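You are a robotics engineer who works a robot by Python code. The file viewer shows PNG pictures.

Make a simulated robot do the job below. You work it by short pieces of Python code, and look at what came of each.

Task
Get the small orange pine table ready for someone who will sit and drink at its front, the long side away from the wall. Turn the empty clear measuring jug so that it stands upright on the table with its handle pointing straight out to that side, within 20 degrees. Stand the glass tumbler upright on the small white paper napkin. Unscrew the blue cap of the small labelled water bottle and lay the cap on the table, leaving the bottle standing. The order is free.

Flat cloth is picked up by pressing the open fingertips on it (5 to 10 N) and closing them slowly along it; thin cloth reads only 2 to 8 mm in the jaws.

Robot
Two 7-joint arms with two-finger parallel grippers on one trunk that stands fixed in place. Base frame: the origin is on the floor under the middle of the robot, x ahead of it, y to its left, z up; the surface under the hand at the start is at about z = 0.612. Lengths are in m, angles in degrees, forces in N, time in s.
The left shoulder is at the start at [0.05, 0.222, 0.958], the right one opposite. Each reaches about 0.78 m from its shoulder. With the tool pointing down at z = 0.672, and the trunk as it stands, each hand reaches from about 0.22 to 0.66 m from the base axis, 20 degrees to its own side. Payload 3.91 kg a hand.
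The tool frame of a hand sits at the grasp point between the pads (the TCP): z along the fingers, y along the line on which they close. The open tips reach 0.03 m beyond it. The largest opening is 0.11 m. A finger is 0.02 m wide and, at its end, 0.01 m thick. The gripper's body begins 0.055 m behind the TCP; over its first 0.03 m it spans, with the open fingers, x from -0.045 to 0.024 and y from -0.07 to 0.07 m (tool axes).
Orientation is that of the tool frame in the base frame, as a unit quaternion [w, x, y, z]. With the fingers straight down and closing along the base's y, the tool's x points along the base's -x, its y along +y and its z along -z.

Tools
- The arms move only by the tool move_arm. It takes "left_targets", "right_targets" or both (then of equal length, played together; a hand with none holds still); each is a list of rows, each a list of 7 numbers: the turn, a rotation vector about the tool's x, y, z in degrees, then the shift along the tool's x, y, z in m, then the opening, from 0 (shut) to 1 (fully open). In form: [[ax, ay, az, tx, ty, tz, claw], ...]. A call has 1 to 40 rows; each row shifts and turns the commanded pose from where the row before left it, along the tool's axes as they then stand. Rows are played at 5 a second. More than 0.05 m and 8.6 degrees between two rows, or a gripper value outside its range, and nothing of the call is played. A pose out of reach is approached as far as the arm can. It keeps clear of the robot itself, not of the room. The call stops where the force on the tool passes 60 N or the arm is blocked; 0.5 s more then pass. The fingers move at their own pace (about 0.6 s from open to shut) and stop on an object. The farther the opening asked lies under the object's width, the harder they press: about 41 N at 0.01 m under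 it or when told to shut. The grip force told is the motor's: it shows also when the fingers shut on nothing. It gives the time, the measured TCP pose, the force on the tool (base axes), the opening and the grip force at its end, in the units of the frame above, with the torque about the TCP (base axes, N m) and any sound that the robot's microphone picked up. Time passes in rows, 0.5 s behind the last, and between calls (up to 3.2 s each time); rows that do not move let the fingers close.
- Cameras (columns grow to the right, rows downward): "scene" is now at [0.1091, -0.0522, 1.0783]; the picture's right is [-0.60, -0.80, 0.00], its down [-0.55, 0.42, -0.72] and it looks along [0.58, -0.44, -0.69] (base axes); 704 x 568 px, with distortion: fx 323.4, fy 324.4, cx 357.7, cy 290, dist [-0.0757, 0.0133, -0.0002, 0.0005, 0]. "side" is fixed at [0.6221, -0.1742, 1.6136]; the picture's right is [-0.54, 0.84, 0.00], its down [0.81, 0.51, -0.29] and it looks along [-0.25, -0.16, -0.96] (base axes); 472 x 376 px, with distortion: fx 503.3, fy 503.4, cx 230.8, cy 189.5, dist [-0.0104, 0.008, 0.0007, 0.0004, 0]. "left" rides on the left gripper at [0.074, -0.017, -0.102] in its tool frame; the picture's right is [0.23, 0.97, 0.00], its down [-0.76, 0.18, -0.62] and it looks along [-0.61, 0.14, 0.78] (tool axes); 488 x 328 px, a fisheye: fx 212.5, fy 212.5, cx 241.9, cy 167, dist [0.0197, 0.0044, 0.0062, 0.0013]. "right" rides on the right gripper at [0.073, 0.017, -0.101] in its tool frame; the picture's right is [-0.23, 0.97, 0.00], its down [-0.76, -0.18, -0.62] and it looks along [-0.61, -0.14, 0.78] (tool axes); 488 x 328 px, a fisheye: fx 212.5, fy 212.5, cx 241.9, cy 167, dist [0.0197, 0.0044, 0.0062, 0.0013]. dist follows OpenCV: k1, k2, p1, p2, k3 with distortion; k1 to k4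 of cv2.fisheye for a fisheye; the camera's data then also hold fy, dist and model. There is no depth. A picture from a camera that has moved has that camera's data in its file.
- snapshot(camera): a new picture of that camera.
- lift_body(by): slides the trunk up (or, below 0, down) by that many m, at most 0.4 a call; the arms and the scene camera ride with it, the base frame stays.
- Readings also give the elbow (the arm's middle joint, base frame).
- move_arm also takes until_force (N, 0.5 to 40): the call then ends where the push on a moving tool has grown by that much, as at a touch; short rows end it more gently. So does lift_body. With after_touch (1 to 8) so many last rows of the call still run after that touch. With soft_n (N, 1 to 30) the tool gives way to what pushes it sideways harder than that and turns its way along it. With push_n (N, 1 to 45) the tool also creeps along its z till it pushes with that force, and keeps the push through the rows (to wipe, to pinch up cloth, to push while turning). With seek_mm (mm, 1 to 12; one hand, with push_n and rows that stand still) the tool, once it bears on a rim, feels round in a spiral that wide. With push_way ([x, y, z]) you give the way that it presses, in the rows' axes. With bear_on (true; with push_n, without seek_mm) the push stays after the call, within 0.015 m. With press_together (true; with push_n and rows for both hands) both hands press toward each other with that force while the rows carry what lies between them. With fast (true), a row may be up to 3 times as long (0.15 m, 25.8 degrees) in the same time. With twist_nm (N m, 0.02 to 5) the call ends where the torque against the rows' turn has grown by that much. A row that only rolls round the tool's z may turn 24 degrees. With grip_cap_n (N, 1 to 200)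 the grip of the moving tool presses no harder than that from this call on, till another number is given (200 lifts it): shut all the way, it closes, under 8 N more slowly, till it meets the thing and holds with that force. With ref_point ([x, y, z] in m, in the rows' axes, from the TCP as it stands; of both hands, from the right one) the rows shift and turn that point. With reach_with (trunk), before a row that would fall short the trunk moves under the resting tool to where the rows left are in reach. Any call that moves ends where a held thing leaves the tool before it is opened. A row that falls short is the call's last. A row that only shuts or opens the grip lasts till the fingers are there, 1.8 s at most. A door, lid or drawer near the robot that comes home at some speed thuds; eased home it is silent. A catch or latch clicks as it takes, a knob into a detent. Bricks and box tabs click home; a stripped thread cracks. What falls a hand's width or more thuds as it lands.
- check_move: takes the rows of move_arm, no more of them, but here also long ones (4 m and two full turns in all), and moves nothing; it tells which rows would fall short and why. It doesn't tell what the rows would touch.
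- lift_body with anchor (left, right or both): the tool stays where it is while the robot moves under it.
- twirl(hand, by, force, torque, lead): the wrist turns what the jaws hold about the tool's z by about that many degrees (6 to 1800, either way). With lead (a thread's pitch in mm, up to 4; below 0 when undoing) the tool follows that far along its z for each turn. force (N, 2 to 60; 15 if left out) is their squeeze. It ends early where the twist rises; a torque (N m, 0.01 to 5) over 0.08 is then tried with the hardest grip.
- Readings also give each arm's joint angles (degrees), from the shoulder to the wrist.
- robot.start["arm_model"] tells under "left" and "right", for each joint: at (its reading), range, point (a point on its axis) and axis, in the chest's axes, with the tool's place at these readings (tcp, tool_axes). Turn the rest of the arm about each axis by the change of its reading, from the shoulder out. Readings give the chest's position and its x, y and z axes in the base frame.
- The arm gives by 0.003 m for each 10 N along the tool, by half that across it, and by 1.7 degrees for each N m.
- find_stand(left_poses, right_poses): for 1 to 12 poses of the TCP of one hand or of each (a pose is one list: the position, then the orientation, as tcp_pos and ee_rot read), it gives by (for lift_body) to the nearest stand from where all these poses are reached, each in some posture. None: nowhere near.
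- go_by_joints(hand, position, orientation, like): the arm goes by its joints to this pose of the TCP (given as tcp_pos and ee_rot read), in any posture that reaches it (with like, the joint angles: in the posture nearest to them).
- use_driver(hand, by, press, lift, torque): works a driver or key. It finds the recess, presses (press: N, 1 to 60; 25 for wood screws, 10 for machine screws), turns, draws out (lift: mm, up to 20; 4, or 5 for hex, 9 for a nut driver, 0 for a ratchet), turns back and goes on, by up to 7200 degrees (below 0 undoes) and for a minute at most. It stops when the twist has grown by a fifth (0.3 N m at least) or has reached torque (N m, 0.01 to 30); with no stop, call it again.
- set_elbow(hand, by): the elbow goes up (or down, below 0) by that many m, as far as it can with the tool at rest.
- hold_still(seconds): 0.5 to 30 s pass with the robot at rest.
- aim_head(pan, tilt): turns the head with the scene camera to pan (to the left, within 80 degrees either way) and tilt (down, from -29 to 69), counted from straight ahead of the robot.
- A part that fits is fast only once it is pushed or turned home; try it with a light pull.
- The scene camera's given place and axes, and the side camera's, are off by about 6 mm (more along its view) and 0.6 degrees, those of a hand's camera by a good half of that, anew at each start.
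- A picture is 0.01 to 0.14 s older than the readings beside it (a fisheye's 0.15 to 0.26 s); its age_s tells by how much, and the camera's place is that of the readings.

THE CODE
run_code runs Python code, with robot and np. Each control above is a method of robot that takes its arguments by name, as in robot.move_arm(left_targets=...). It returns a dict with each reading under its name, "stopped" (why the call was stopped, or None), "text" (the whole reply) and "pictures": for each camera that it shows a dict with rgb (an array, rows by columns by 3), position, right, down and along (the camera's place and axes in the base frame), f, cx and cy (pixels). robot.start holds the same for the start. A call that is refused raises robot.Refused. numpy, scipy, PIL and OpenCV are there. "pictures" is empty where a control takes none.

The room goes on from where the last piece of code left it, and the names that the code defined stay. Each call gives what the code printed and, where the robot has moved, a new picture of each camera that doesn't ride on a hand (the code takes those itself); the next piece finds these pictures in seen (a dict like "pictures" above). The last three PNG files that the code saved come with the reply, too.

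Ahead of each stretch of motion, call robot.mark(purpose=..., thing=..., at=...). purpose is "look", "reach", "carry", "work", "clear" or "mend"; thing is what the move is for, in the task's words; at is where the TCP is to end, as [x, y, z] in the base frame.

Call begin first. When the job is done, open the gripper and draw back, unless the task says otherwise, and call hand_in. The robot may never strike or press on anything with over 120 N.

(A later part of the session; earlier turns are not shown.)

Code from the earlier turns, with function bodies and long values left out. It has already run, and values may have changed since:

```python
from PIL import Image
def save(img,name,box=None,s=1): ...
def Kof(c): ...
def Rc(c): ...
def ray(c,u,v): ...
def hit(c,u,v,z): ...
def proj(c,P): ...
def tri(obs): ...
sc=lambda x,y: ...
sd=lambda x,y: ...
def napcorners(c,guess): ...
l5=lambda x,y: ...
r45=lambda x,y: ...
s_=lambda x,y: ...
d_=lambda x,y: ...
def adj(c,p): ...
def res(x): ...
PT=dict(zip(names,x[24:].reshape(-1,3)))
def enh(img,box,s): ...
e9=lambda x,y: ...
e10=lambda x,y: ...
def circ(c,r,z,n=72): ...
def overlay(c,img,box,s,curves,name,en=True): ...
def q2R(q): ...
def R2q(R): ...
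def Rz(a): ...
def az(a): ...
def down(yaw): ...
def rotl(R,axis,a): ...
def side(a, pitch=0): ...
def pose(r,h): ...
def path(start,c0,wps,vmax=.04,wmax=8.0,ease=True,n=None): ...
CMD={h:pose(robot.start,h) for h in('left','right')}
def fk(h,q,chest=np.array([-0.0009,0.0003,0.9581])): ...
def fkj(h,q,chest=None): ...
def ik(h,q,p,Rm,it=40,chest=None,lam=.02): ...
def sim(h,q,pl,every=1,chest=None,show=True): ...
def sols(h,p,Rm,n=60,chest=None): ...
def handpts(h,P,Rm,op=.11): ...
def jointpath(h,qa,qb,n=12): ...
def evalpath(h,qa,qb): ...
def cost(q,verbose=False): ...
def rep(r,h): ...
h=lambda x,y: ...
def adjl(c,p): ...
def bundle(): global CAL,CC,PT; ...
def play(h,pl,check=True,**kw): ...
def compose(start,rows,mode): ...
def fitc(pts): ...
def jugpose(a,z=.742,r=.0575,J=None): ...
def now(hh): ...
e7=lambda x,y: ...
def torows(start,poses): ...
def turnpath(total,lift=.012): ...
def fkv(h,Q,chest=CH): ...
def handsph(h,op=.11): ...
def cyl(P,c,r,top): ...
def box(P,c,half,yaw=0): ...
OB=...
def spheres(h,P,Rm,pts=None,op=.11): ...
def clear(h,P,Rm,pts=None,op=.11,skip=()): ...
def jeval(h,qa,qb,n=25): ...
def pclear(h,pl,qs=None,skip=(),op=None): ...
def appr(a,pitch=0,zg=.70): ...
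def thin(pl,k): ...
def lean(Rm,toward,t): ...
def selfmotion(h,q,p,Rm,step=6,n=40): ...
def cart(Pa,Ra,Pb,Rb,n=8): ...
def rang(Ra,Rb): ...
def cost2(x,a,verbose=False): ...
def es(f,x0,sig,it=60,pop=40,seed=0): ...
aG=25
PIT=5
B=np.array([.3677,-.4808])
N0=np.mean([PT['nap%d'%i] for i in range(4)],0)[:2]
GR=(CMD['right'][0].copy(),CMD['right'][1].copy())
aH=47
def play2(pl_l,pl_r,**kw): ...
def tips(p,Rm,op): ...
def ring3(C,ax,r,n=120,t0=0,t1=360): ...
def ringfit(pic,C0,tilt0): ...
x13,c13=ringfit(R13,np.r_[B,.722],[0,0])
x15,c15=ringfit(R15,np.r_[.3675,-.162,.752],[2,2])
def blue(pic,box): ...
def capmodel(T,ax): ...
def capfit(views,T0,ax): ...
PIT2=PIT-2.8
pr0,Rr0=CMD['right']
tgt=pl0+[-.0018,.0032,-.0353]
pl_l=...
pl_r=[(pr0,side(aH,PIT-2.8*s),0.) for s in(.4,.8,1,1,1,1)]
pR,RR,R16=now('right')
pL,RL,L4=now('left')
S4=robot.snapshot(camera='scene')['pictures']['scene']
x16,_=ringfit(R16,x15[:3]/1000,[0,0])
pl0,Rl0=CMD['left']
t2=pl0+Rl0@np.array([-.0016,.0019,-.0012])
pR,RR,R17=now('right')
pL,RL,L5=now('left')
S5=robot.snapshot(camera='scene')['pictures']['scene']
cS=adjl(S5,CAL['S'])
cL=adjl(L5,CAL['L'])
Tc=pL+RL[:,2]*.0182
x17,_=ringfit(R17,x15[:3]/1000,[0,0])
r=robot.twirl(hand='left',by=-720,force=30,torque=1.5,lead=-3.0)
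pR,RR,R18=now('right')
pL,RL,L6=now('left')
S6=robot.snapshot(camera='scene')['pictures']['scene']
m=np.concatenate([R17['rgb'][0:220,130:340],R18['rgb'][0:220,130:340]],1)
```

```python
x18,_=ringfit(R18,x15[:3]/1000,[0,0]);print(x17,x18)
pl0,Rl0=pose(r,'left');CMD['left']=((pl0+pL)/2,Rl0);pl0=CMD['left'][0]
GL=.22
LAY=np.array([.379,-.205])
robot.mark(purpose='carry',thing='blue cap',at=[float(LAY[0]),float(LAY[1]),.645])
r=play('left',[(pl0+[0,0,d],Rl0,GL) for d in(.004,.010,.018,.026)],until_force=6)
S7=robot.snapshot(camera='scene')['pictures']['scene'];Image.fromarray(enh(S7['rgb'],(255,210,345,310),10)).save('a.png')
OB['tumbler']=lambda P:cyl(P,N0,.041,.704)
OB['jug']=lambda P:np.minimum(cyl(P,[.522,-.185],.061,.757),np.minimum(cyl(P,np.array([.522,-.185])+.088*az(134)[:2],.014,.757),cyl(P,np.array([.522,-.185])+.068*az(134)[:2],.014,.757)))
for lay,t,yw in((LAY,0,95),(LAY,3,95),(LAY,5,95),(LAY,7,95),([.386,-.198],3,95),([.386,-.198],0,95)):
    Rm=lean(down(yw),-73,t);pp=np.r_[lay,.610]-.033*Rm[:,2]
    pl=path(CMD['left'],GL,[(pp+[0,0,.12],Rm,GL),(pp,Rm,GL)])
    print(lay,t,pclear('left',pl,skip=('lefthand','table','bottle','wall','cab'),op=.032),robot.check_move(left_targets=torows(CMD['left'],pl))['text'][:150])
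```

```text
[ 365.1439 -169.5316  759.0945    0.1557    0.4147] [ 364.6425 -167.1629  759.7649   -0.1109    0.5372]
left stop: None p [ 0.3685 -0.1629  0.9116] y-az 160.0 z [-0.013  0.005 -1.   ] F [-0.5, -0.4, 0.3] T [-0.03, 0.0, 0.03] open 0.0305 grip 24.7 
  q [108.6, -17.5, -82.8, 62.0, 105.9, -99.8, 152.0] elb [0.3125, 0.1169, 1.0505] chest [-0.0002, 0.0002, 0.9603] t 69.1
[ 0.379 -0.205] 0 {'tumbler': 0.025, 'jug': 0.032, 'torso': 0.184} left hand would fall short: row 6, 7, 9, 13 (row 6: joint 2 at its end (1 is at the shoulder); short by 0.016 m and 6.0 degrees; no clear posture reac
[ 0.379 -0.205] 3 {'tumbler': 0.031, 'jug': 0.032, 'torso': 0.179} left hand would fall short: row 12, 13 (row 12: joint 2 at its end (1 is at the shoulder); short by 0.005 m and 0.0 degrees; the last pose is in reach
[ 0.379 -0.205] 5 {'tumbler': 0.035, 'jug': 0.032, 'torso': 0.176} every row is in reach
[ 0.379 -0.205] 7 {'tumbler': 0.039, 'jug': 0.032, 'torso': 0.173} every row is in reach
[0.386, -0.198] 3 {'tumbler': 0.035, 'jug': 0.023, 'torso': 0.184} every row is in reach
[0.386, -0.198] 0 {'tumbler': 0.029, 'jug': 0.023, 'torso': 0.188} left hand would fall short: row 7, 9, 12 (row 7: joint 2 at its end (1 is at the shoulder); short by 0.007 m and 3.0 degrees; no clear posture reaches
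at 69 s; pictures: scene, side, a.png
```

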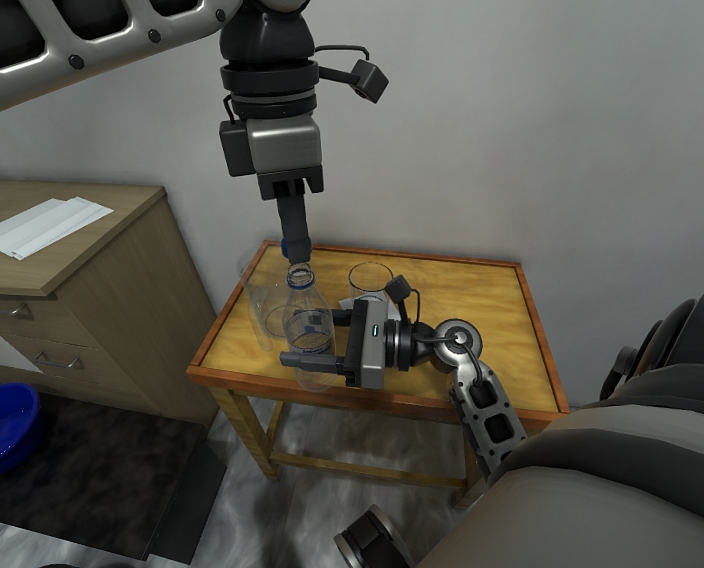

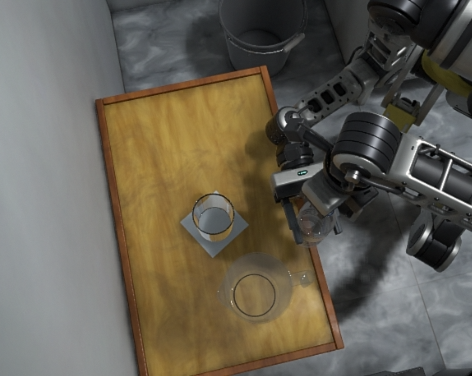

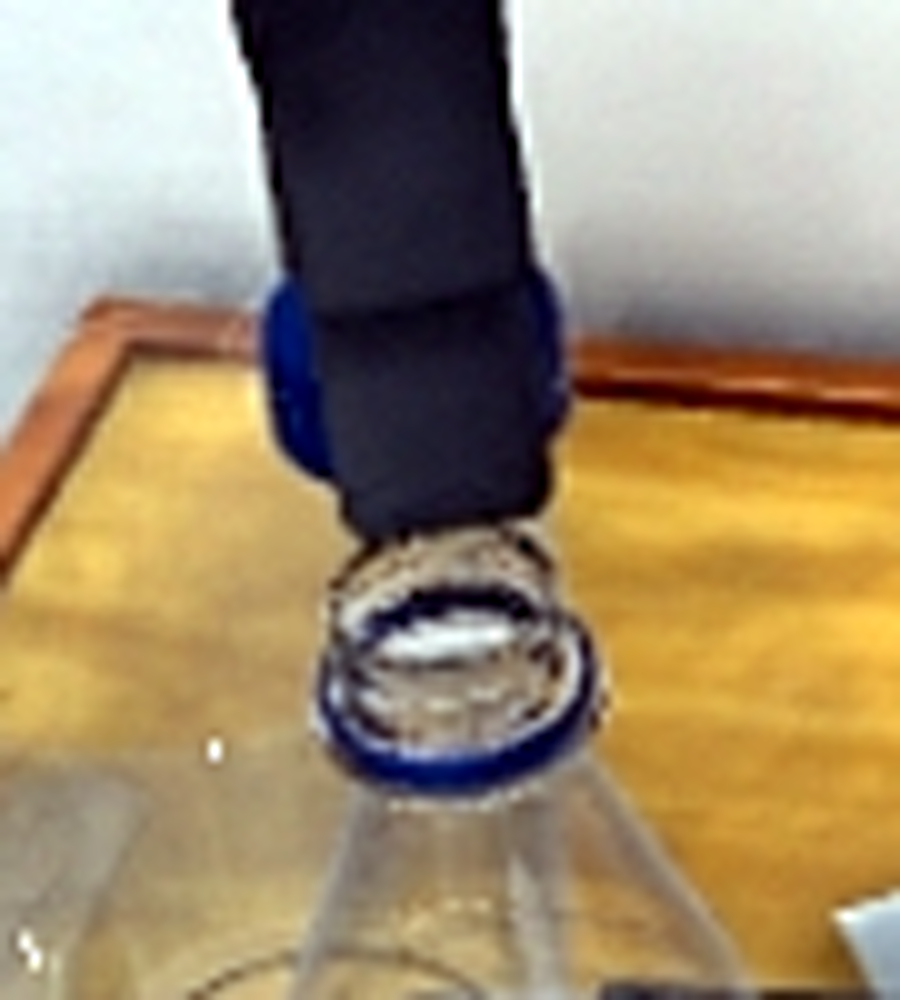

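```python
LAY=np.array([.380,-.204]);RLAY=lean(down(95),-73,6)
PL=np.r_[LAY,.612+.012]-.033*RLAY[:,2]
RB=side(aG,PIT2-.2);PB=GR[0]+[0,0,.006]
pr=path(CMD['right'],0,[([.335,-.36,.735],side(aG+8,PIT2-.2),0),(GR[0]+[-.005,.005,.024],RB,0),(PB,RB,0)],vmax=.028)
pl0,Rl0=CMD['left']
k=4
lead=[(pl0+[0,0,0],down(160-7*(i+1)),GL) for i in range(k)]
pl_l=lead+path(lead[-1][:2],GL,[(PL+[-.005,.012,.12],lean(down(100),-73,5),GL),(PL,RLAY,GL)],vmax=.03)
while len(pr)<len(pl_l):pr.append(pr[-1])
while len(pl_l)<len(pr):pl_l.append(pl_l[-1])
qRs=sim('right',r['right_joint angles'],pr,show=False);qLs=sim('left',r['left_joint angles'],pl_l,show=False)
ds=[]
for a,b,ql,qr in zip(pl_l,pr,qLs,qRs):
    Cl,rl=spheres('left',a[0][None],a[1][None],fkv('left',ql[None])[2],.031);Cr,rr=spheres('right',b[0][None],b[1][None],fkv('right',qr[None])[2],.062)
    d=(np.linalg.norm(Cl[0][:,None]-Cr[0][None],axis=2)-rl[:,None]-rr[None]).min()
    db=(np.minimum(cyl(Cl[0],b[0],.032,b[0][2]+.06),cyl(Cl[0],b[0],.018,b[0][2]+.123))-rl).min();ds.append((round(d,3),round(db,3)))
print(len(pr),np.array(ds).T);print(pclear('right',pr,skip=('bottle','lefthand'),op=.064),pclear('left',pl_l,skip=('bottle','lefthand','table'),op=.032))
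if min(d[0] for d in ds)>.05 and min(d[1] for d in ds)>.015:
    robot.mark(purpose='carry',thing='water bottle',at=[float(v) for v in GR[0]])
    r=play2(pl_l,pr)
    pR,RR,R19=now('right');pL,RL,L7=now('left');save(L7['rgb'],'a.png',None,2.5)
    x19,_=ringfit(R19,x13[:3]/1000+[0,0,.006],[0,0]);print(x13,x19)
```

```text
14 [[0.097 0.119 0.136 0.142 0.135 0.118 0.108 0.105 0.112 0.127 0.134 0.144 0.157 0.158]
 [0.021 0.027 0.041 0.059 0.074 0.088 0.094 0.098 0.113 0.125 0.141 0.162 0.18  0.181]]
{'tumbler': 0.028, 'jug': 0.04, 'table': 0.056, 'wall': 0.099, 'torso': 0.137, 'cab': 0.465} {'tumbler': 0.044, 'jug': 0.031, 'wall': 0.276, 'torso': 0.173, 'cab': 0.569}
left stop: None p [ 0.3777 -0.2005  0.6584] y-az 95.0 z [ 0.032 -0.097 -0.995] F [0.1, 0.2, -1.0] T [0.0, 0.0, -0.03] open 0.0305 grip 24.3 
  q [79.7, -21.9, -102.3, 58.8, 85.0, -72.2, 87.5] elb [0.3136, 0.0903, 0.9086] chest [-0.0006, 0.0, 0.9611] t 72.3
right stop: None p [ 0.3697 -0.4814  0.7133] y-az -65.1 z [ 0.907  0.421 -0.026] F [0.0, 0.4, -0.5] T [0.01, 0.04, -0.01] open 0.0614 grip 31.3 
  q [-11.4, 21.2, 51.4, 90.0, -72.1, 72.8, -80.6] elb [0.0111, -0.3472, 0.6911] chest [-0.0006, 0.0, 0.9611] t 72.3
[ 361.5196 -483.3886  727.0074    0.6078    0.0553] [ 363.3305 -485.5187  735.3165    0.3426   -0.0838]
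at 72 s; pictures: scene, side, a.png
```

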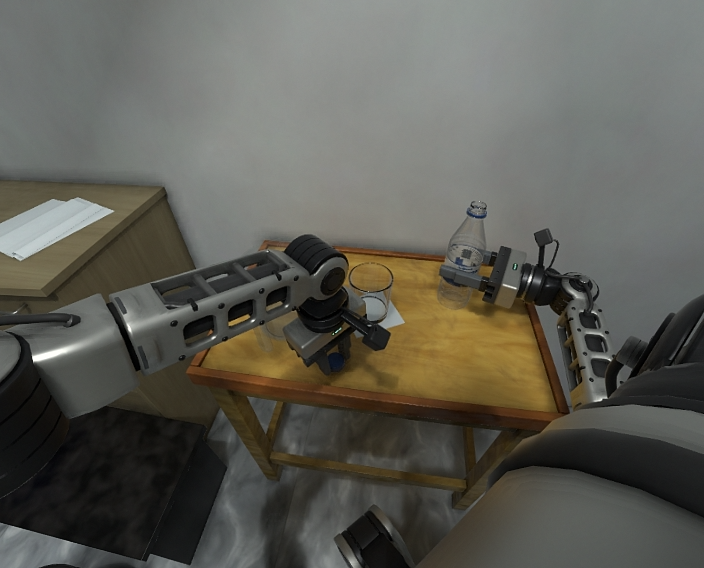

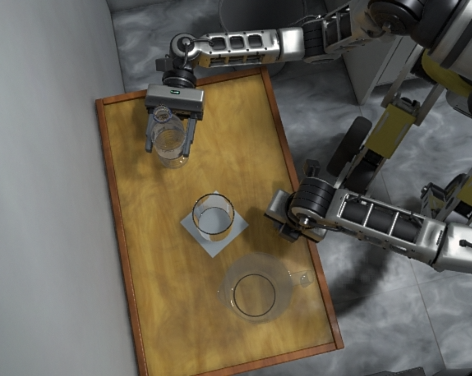

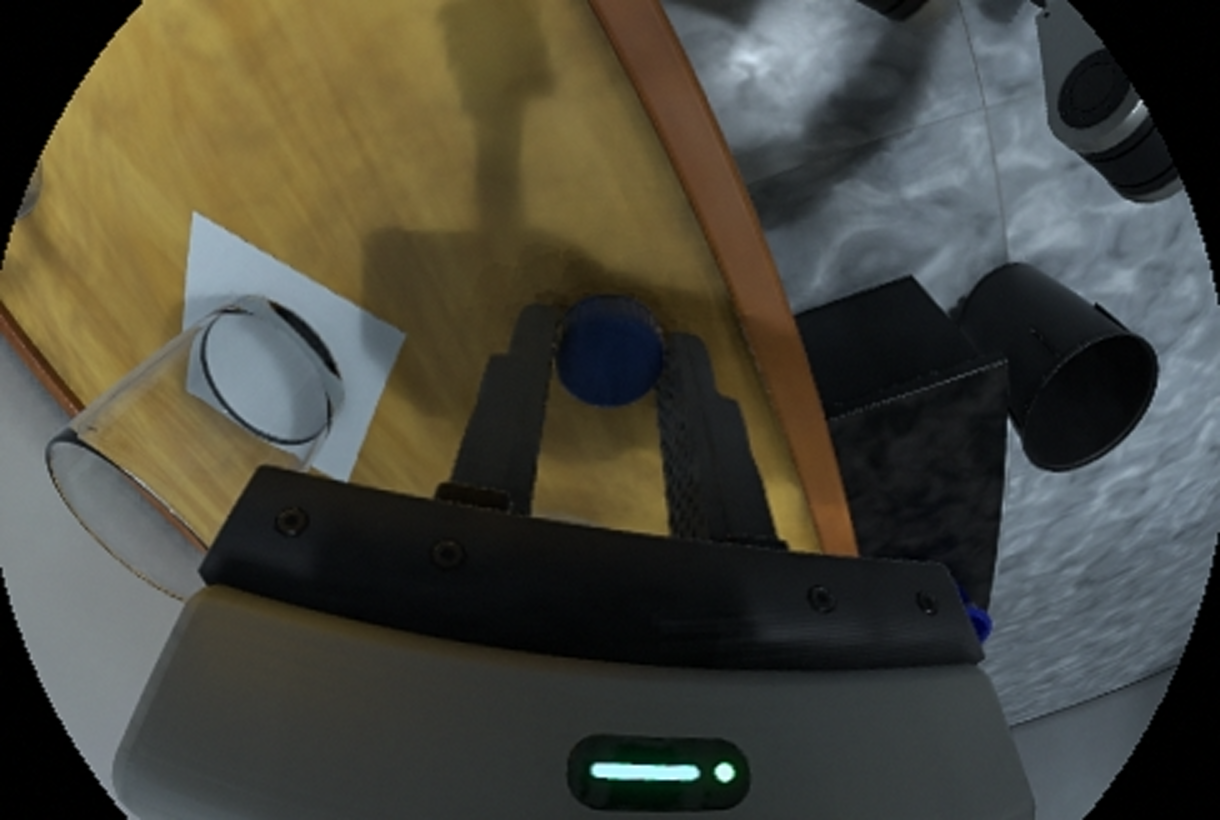

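```python
p0,R0=CMD['right']
r=play('right',[(p0+[0,0,-d],R0,0.) for d in(.003,.0055,.007,.0085,.010,.0115)],until_force=2.5)
robot.mark(purpose='carry',thing='blue cap',at=[float(PL[0]),float(PL[1]),.646])
p0,R0=CMD['left']
r=play('left',[(p0+[0,0,-d],R0,GL) for d in(.004,.007,.009,.0105,.012,.0135,.015,.0165)],until_force=2.5)
rep(r,'right')
pR,RR,R20=now('right');pL,RL,L8=now('left');save(L8['rgb'],'a.png',(150,60,340,210),5)
x20,_=ringfit(R20,x13[:3]/1000,[0,0]);print(x13,x20)
S8=robot.snapshot(camera='scene')['pictures']['scene'];Image.fromarray(enh(S8['rgb'],(290,190,520,400),5)).save('b.png')
```

```text
right stop: stopped in row 6 (right hand): the force on the tool changed by as much as was asked; the commanded pose now lies on the row's line, as far along as the tool got p [ 0.3693 -0.4796  0.7035] y-az -65.1 z [ 0.907  0.421 -0.029] F [-0.1, -0.8, 1.1] T [0.0, -0.01, 0.01] open 0.0614 grip 30.8 
  q [-11.4, 20.7, 51.0, 89.0, -72.0, 72.9, -82.1] elb [0.0067, -0.3435, 0.6929] chest [-0.0006, 0.0, 0.9611] t 74.1
left stop: stopped in row 8 (left hand): the force on the tool changed by as much as was asked; the commanded pose now lies on the row's line, as far along as the tool got p [ 0.3795 -0.2006  0.6469] y-az 95.1 z [ 0.03  -0.097 -0.995] F [-0.4, 0.5, 0.3] T [-0.01, 0.01, 0.02] open 0.0305 grip 24.5 
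  q [78.1, -22.3, -103.1, 57.4, 84.1, -71.2, 87.0] elb [0.3089, 0.09, 0.8991] chest [-0.0006, 0.0, 0.9611] t 76.1
right stop: stopped in row 8 (left hand): the force on the tool changed by as much as was asked; the commanded pose now lies on the row's line, as far along as the tool got p [ 0.3692 -0.4796  0.7035] y-az -65.1 z [ 0.907  0.421 -0.029] F [0.6, 0.9, -0.7] T [-0.05, -0.01, -0.03] open 0.0614 grip 30.8 
  q [-11.4, 20.7, 51.0, 89.0, -72.0, 72.9, -82.1] elb [0.0067, -0.3435, 0.6929] chest [-0.0006, 0.0, 0.9611] t 76.1
[ 361.5196 -483.3886  727.0074    0.6078    0.0553] [ 363.6954 -484.3377  727.4907    0.635    -0.0627]
at 76 s; pictures: scene, side, a.png, b.png
```

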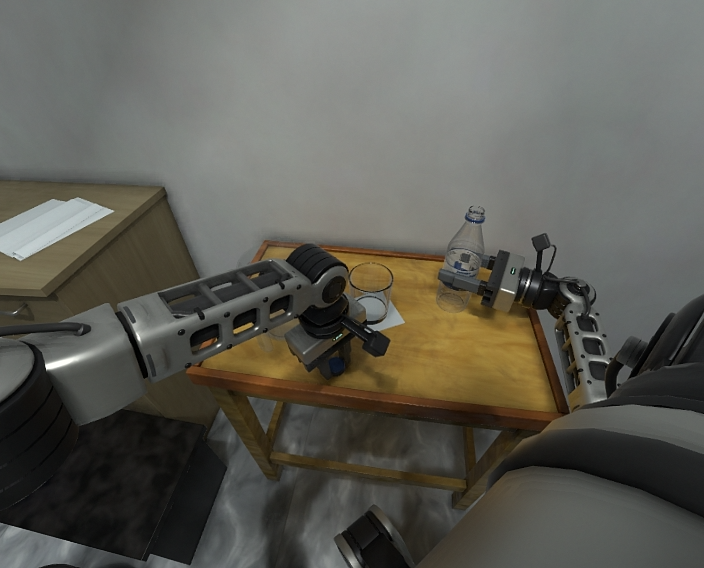

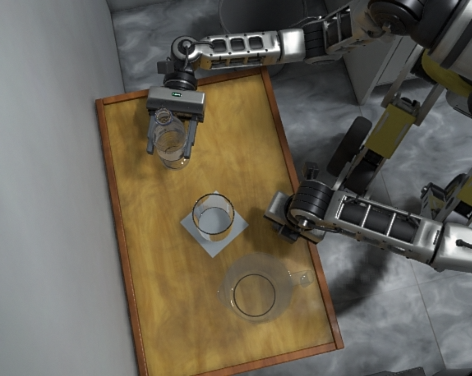

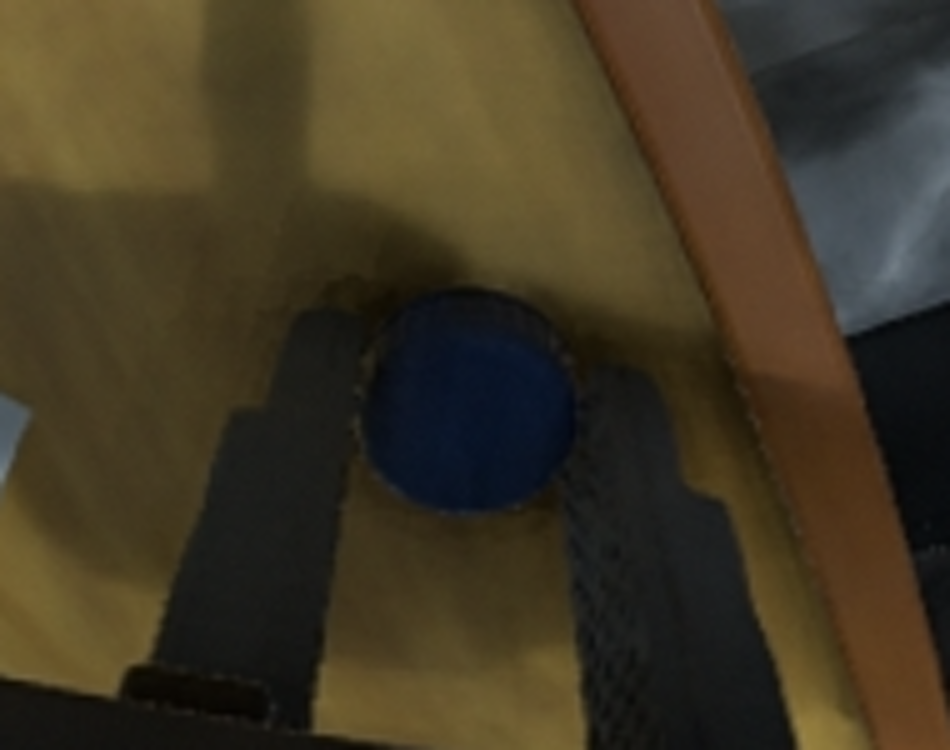

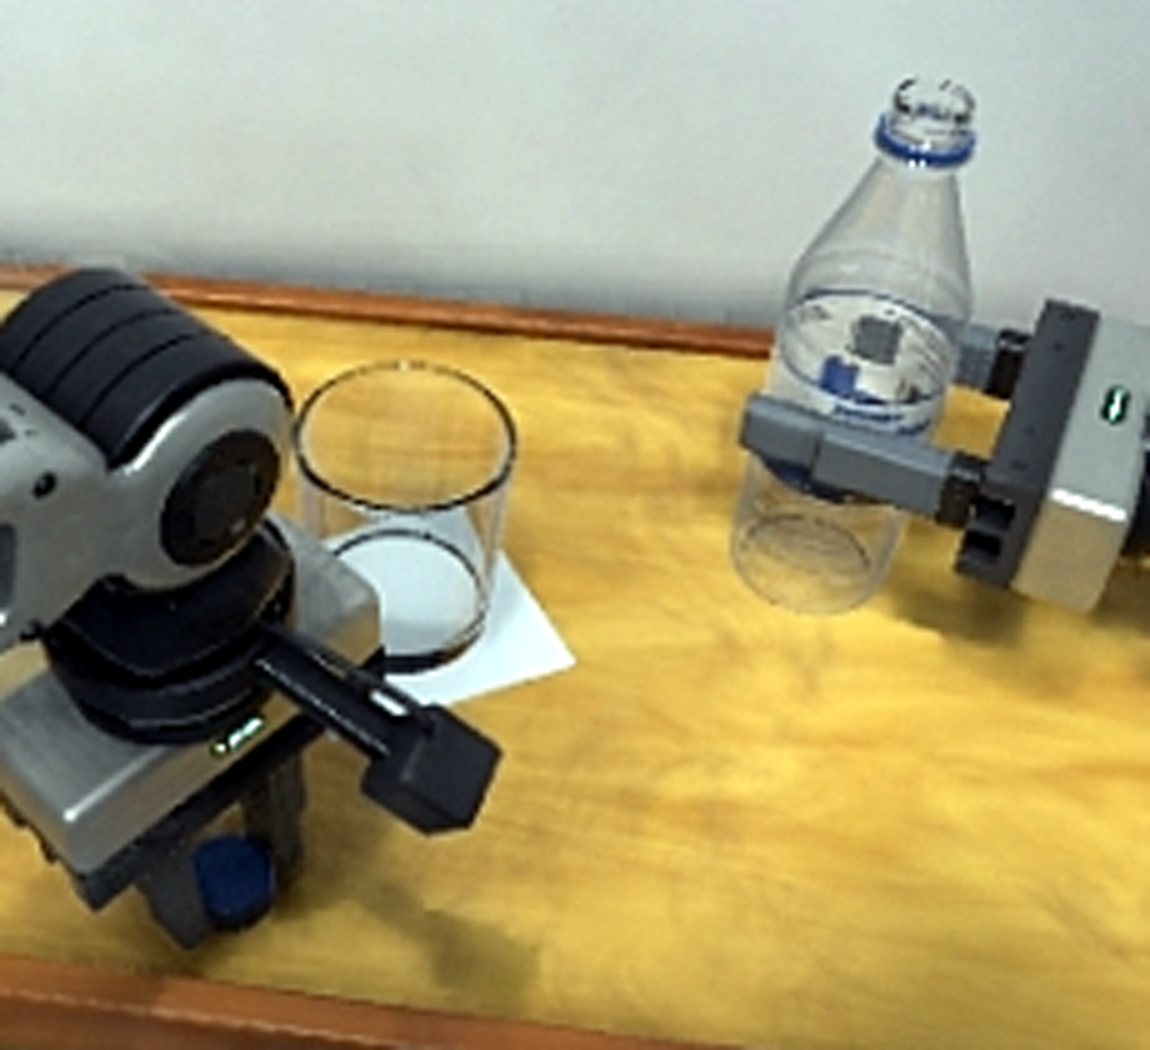

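```python
pr0=(pose(r,'right')[0]+pR)/2;CMD['right']=(pr0,RB);pl0=(pose(r,'left')[0]+pL)/2;CMD['left']=(pl0,RLAY)
pr=[(pr0,RB,c_) for c_ in(.57,.62,.75,.9,1.)]+path((pr0,RB),1,[(pr0-.06*az(aG)+[0,0,.008],RB,1),(pr0-.125*az(aG)+[0,0,.04],RB,1)],n=9)
pl_l=[(pl0,RLAY,c_) for c_ in(.28,.32,.38,.38,.38)]+path((pl0,RLAY),.38,[(pl0-.06*RLAY[:,2],RLAY,.45),(pl0+[-.012,.03,.15],lean(down(95),-73,3),.8),([.36,-.09,.87],down(92),1)],n=9)
qRs=sim('right',r['right_joint angles'],pr,show=False);qLs=sim('left',r['left_joint angles'],pl_l,show=False)
print(pclear('right',pr,qRs,skip=('lefthand',)),pclear('left',pl_l,qLs,skip=('lefthand','table'),op=.06))
print(max(np.linalg.norm(w[3:6]) for w in torows(CMD['left'],pl_l)))
robot.mark(purpose='clear',thing='water bottle and blue cap',at=[float(v) for v in pr[-1][0]])
r=play2(pl_l,pr)
```

```text
{'bottle': 0.018, 'tumbler': 0.063, 'jug': 0.206, 'table': 0.038, 'wall': 0.077, 'torso': 0.129, 'cab': 0.213} {'bottle': 0.182, 'tumbler': 0.038, 'jug': 0.03, 'wall': 0.275, 'torso': 0.136, 'cab': 0.561}
0.033232241473004936
left stop: None p [ 0.3579 -0.0902  0.8704] y-az 92.1 z [ 0.002  0.002 -1.   ] F [-0.5, -0.1, -0.3] T [0.01, 0.01, 0.02] open 0.1096 grip 0.0 
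  q [101.9, -1.5, -83.5, 87.7, 101.6, -96.6, 92.6] elb [0.3403, 0.1942, 1.0228] chest [0.0005, -0.0004, 0.9596] t 80.4
right stop: None p [ 0.2547 -0.5315  0.7448] y-az -65.1 z [ 0.907  0.421 -0.029] F [0.8, -0.5, 0.6] T [-0.02, -0.02, -0.02] open 0.1099 grip 0.0 
  q [-23.6, 23.4, 68.3, 89.6, -61.5, 85.7, -79.6] elb [-0.0511, -0.362, 0.7133] chest [0.0005, -0.0004, 0.9596] t 80.4
at 80 s; pictures: scene, side
```

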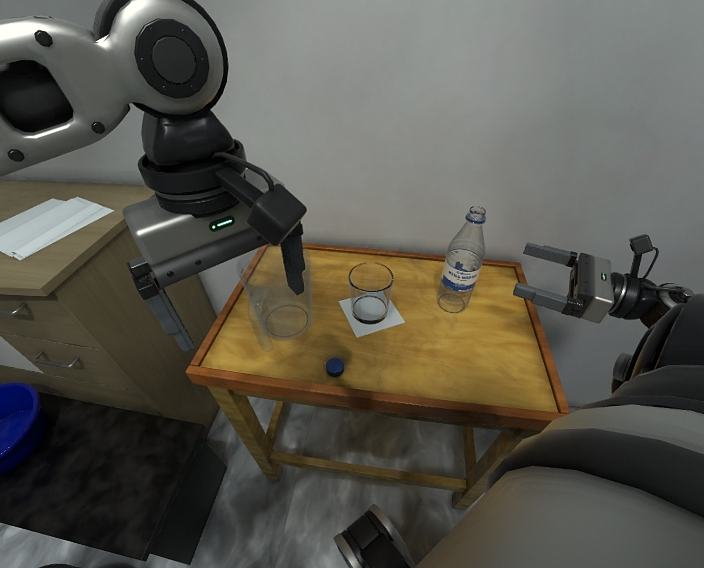

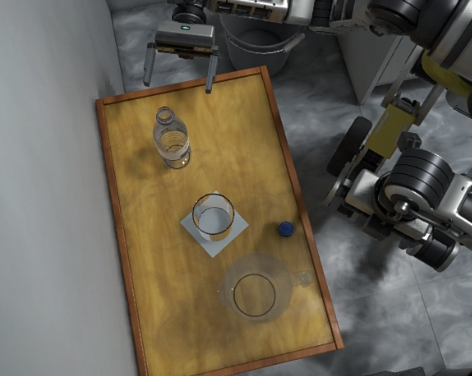

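```python
Df=seen['side'];Sf=seen['scene'];cD=adjl(Df,CAL['D']);cS=adjl(Sf,CAL['S'])
Jf=np.array([.522,-.185]);hl=np.array([np.r_[Jf+s*az(135)[:2],.75] for s in np.linspace(-.07,.10,25)])
cur=[hl,circ(N0,.034,.613),circ(N0,.04,.703),circ(B,.0125,.827),circ(B,.031,.62),np.array([PT['nap%d'%i] for i in range(4)])]
overlay(cD,Df['rgb'],(130,90,345,340),5,cur,'a.png')
Image.fromarray(enh(Df['rgb'],(205,240,330,335),10)).save('b.png')
Image.fromarray(enh(Sf['rgb'],(225,195,505,395),5)).save('c.png')
a=hit(cD,205+109.8-.5,240+36.5-.5,.75);b=hit(cD,205+12.5-.5,240+54-.5,.75);print(np.degrees(np.arctan2(*(a-b)[[1,0]])))
e=hit(cD,265.5,66,.62)-PT['FL'];print('front edge normal',np.degrees(np.arctan2(e[1],e[0]))-90+360)
```

```text
132.5395481915734
front edge normal 135.24838966277503
at 80 s; pictures: a.png, b.png, c.png
```

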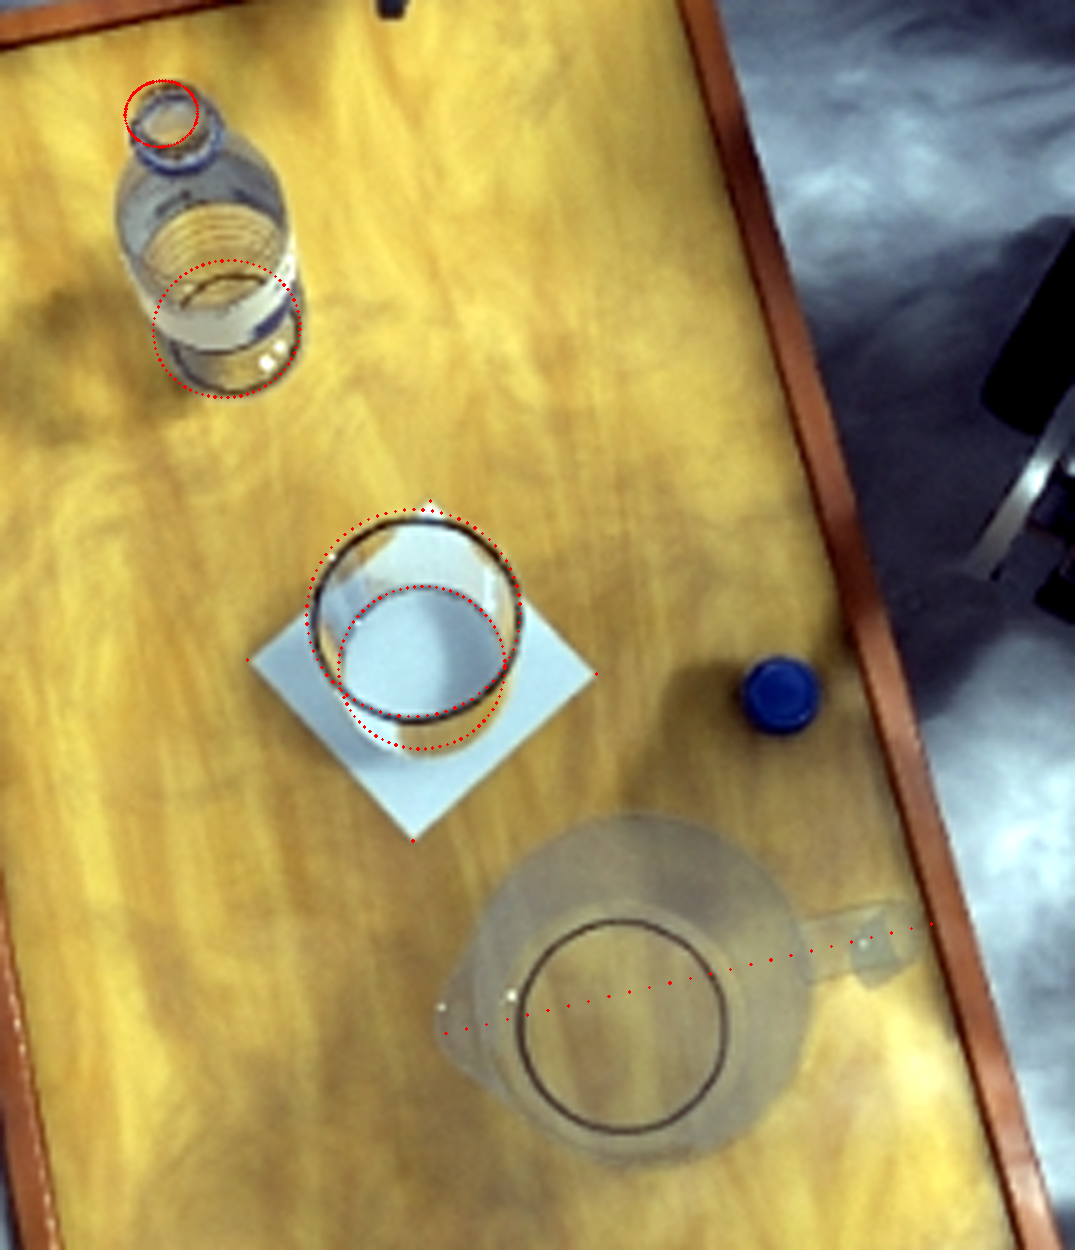

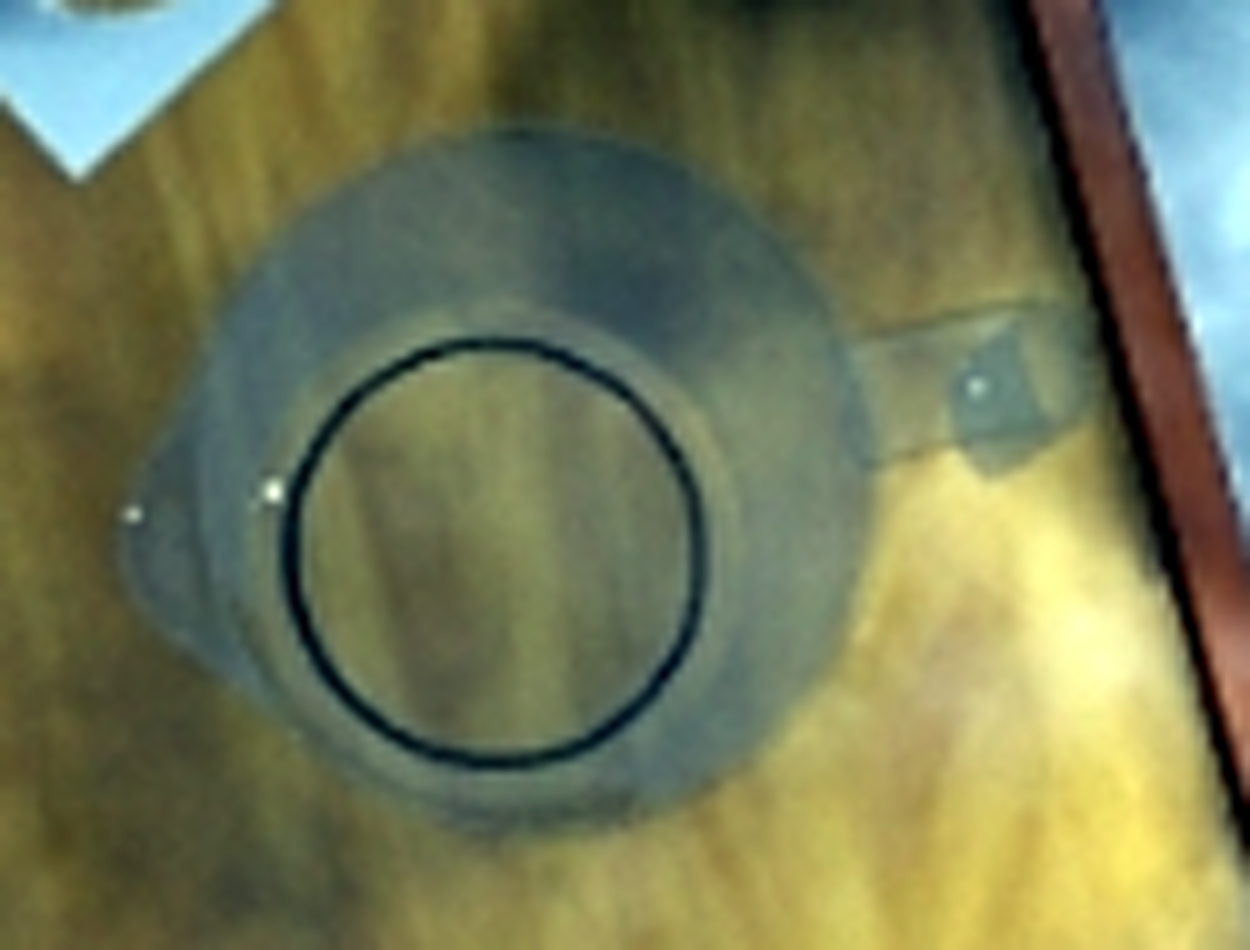

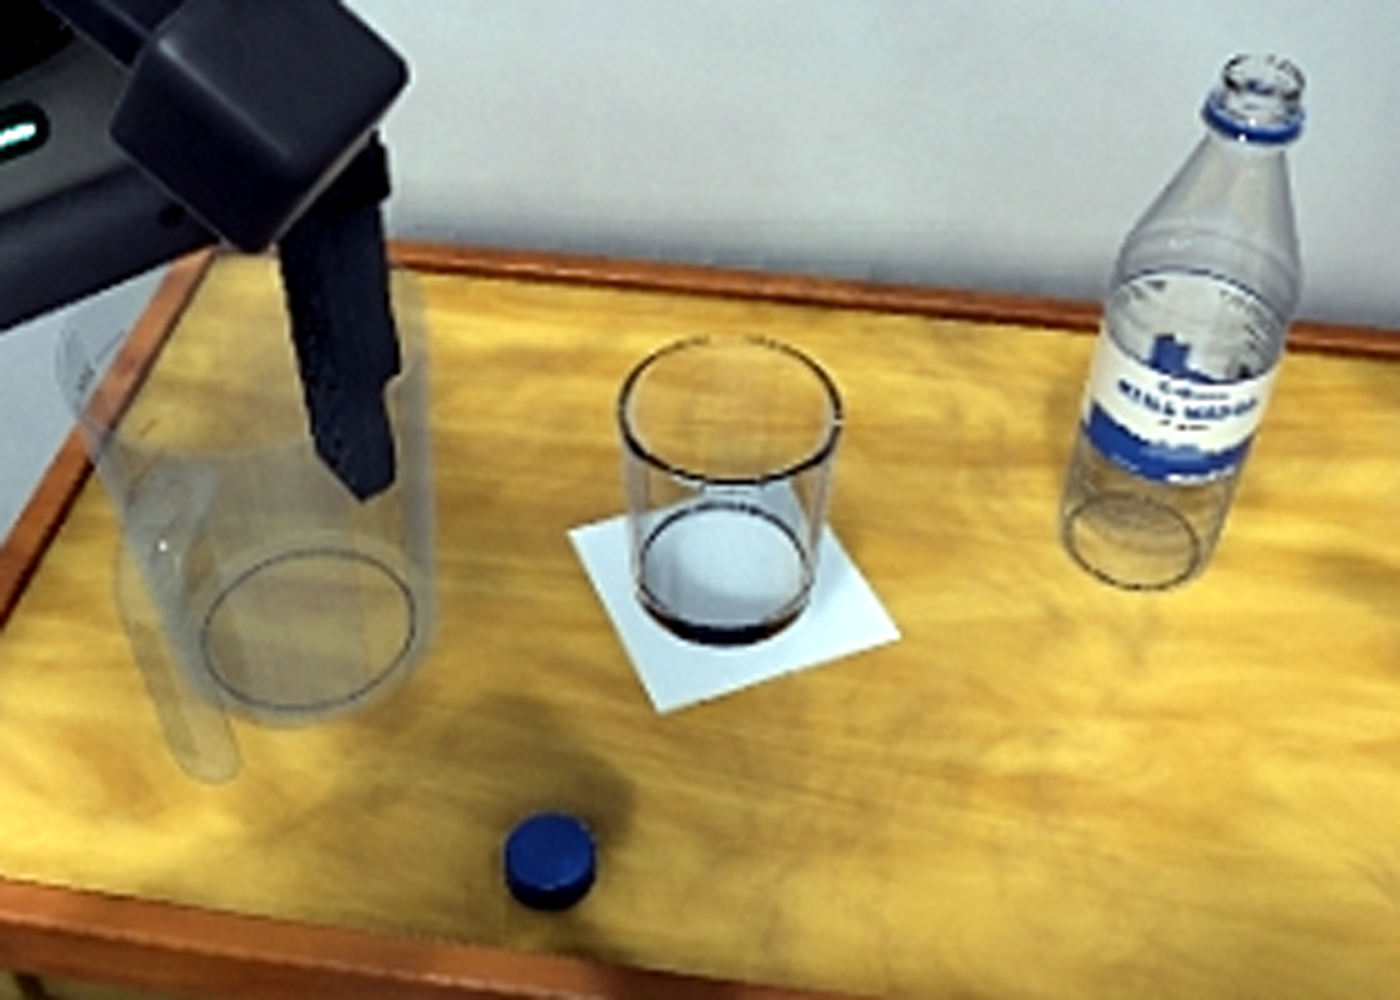

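Request:
hand_in()

```text
Handed in.
```

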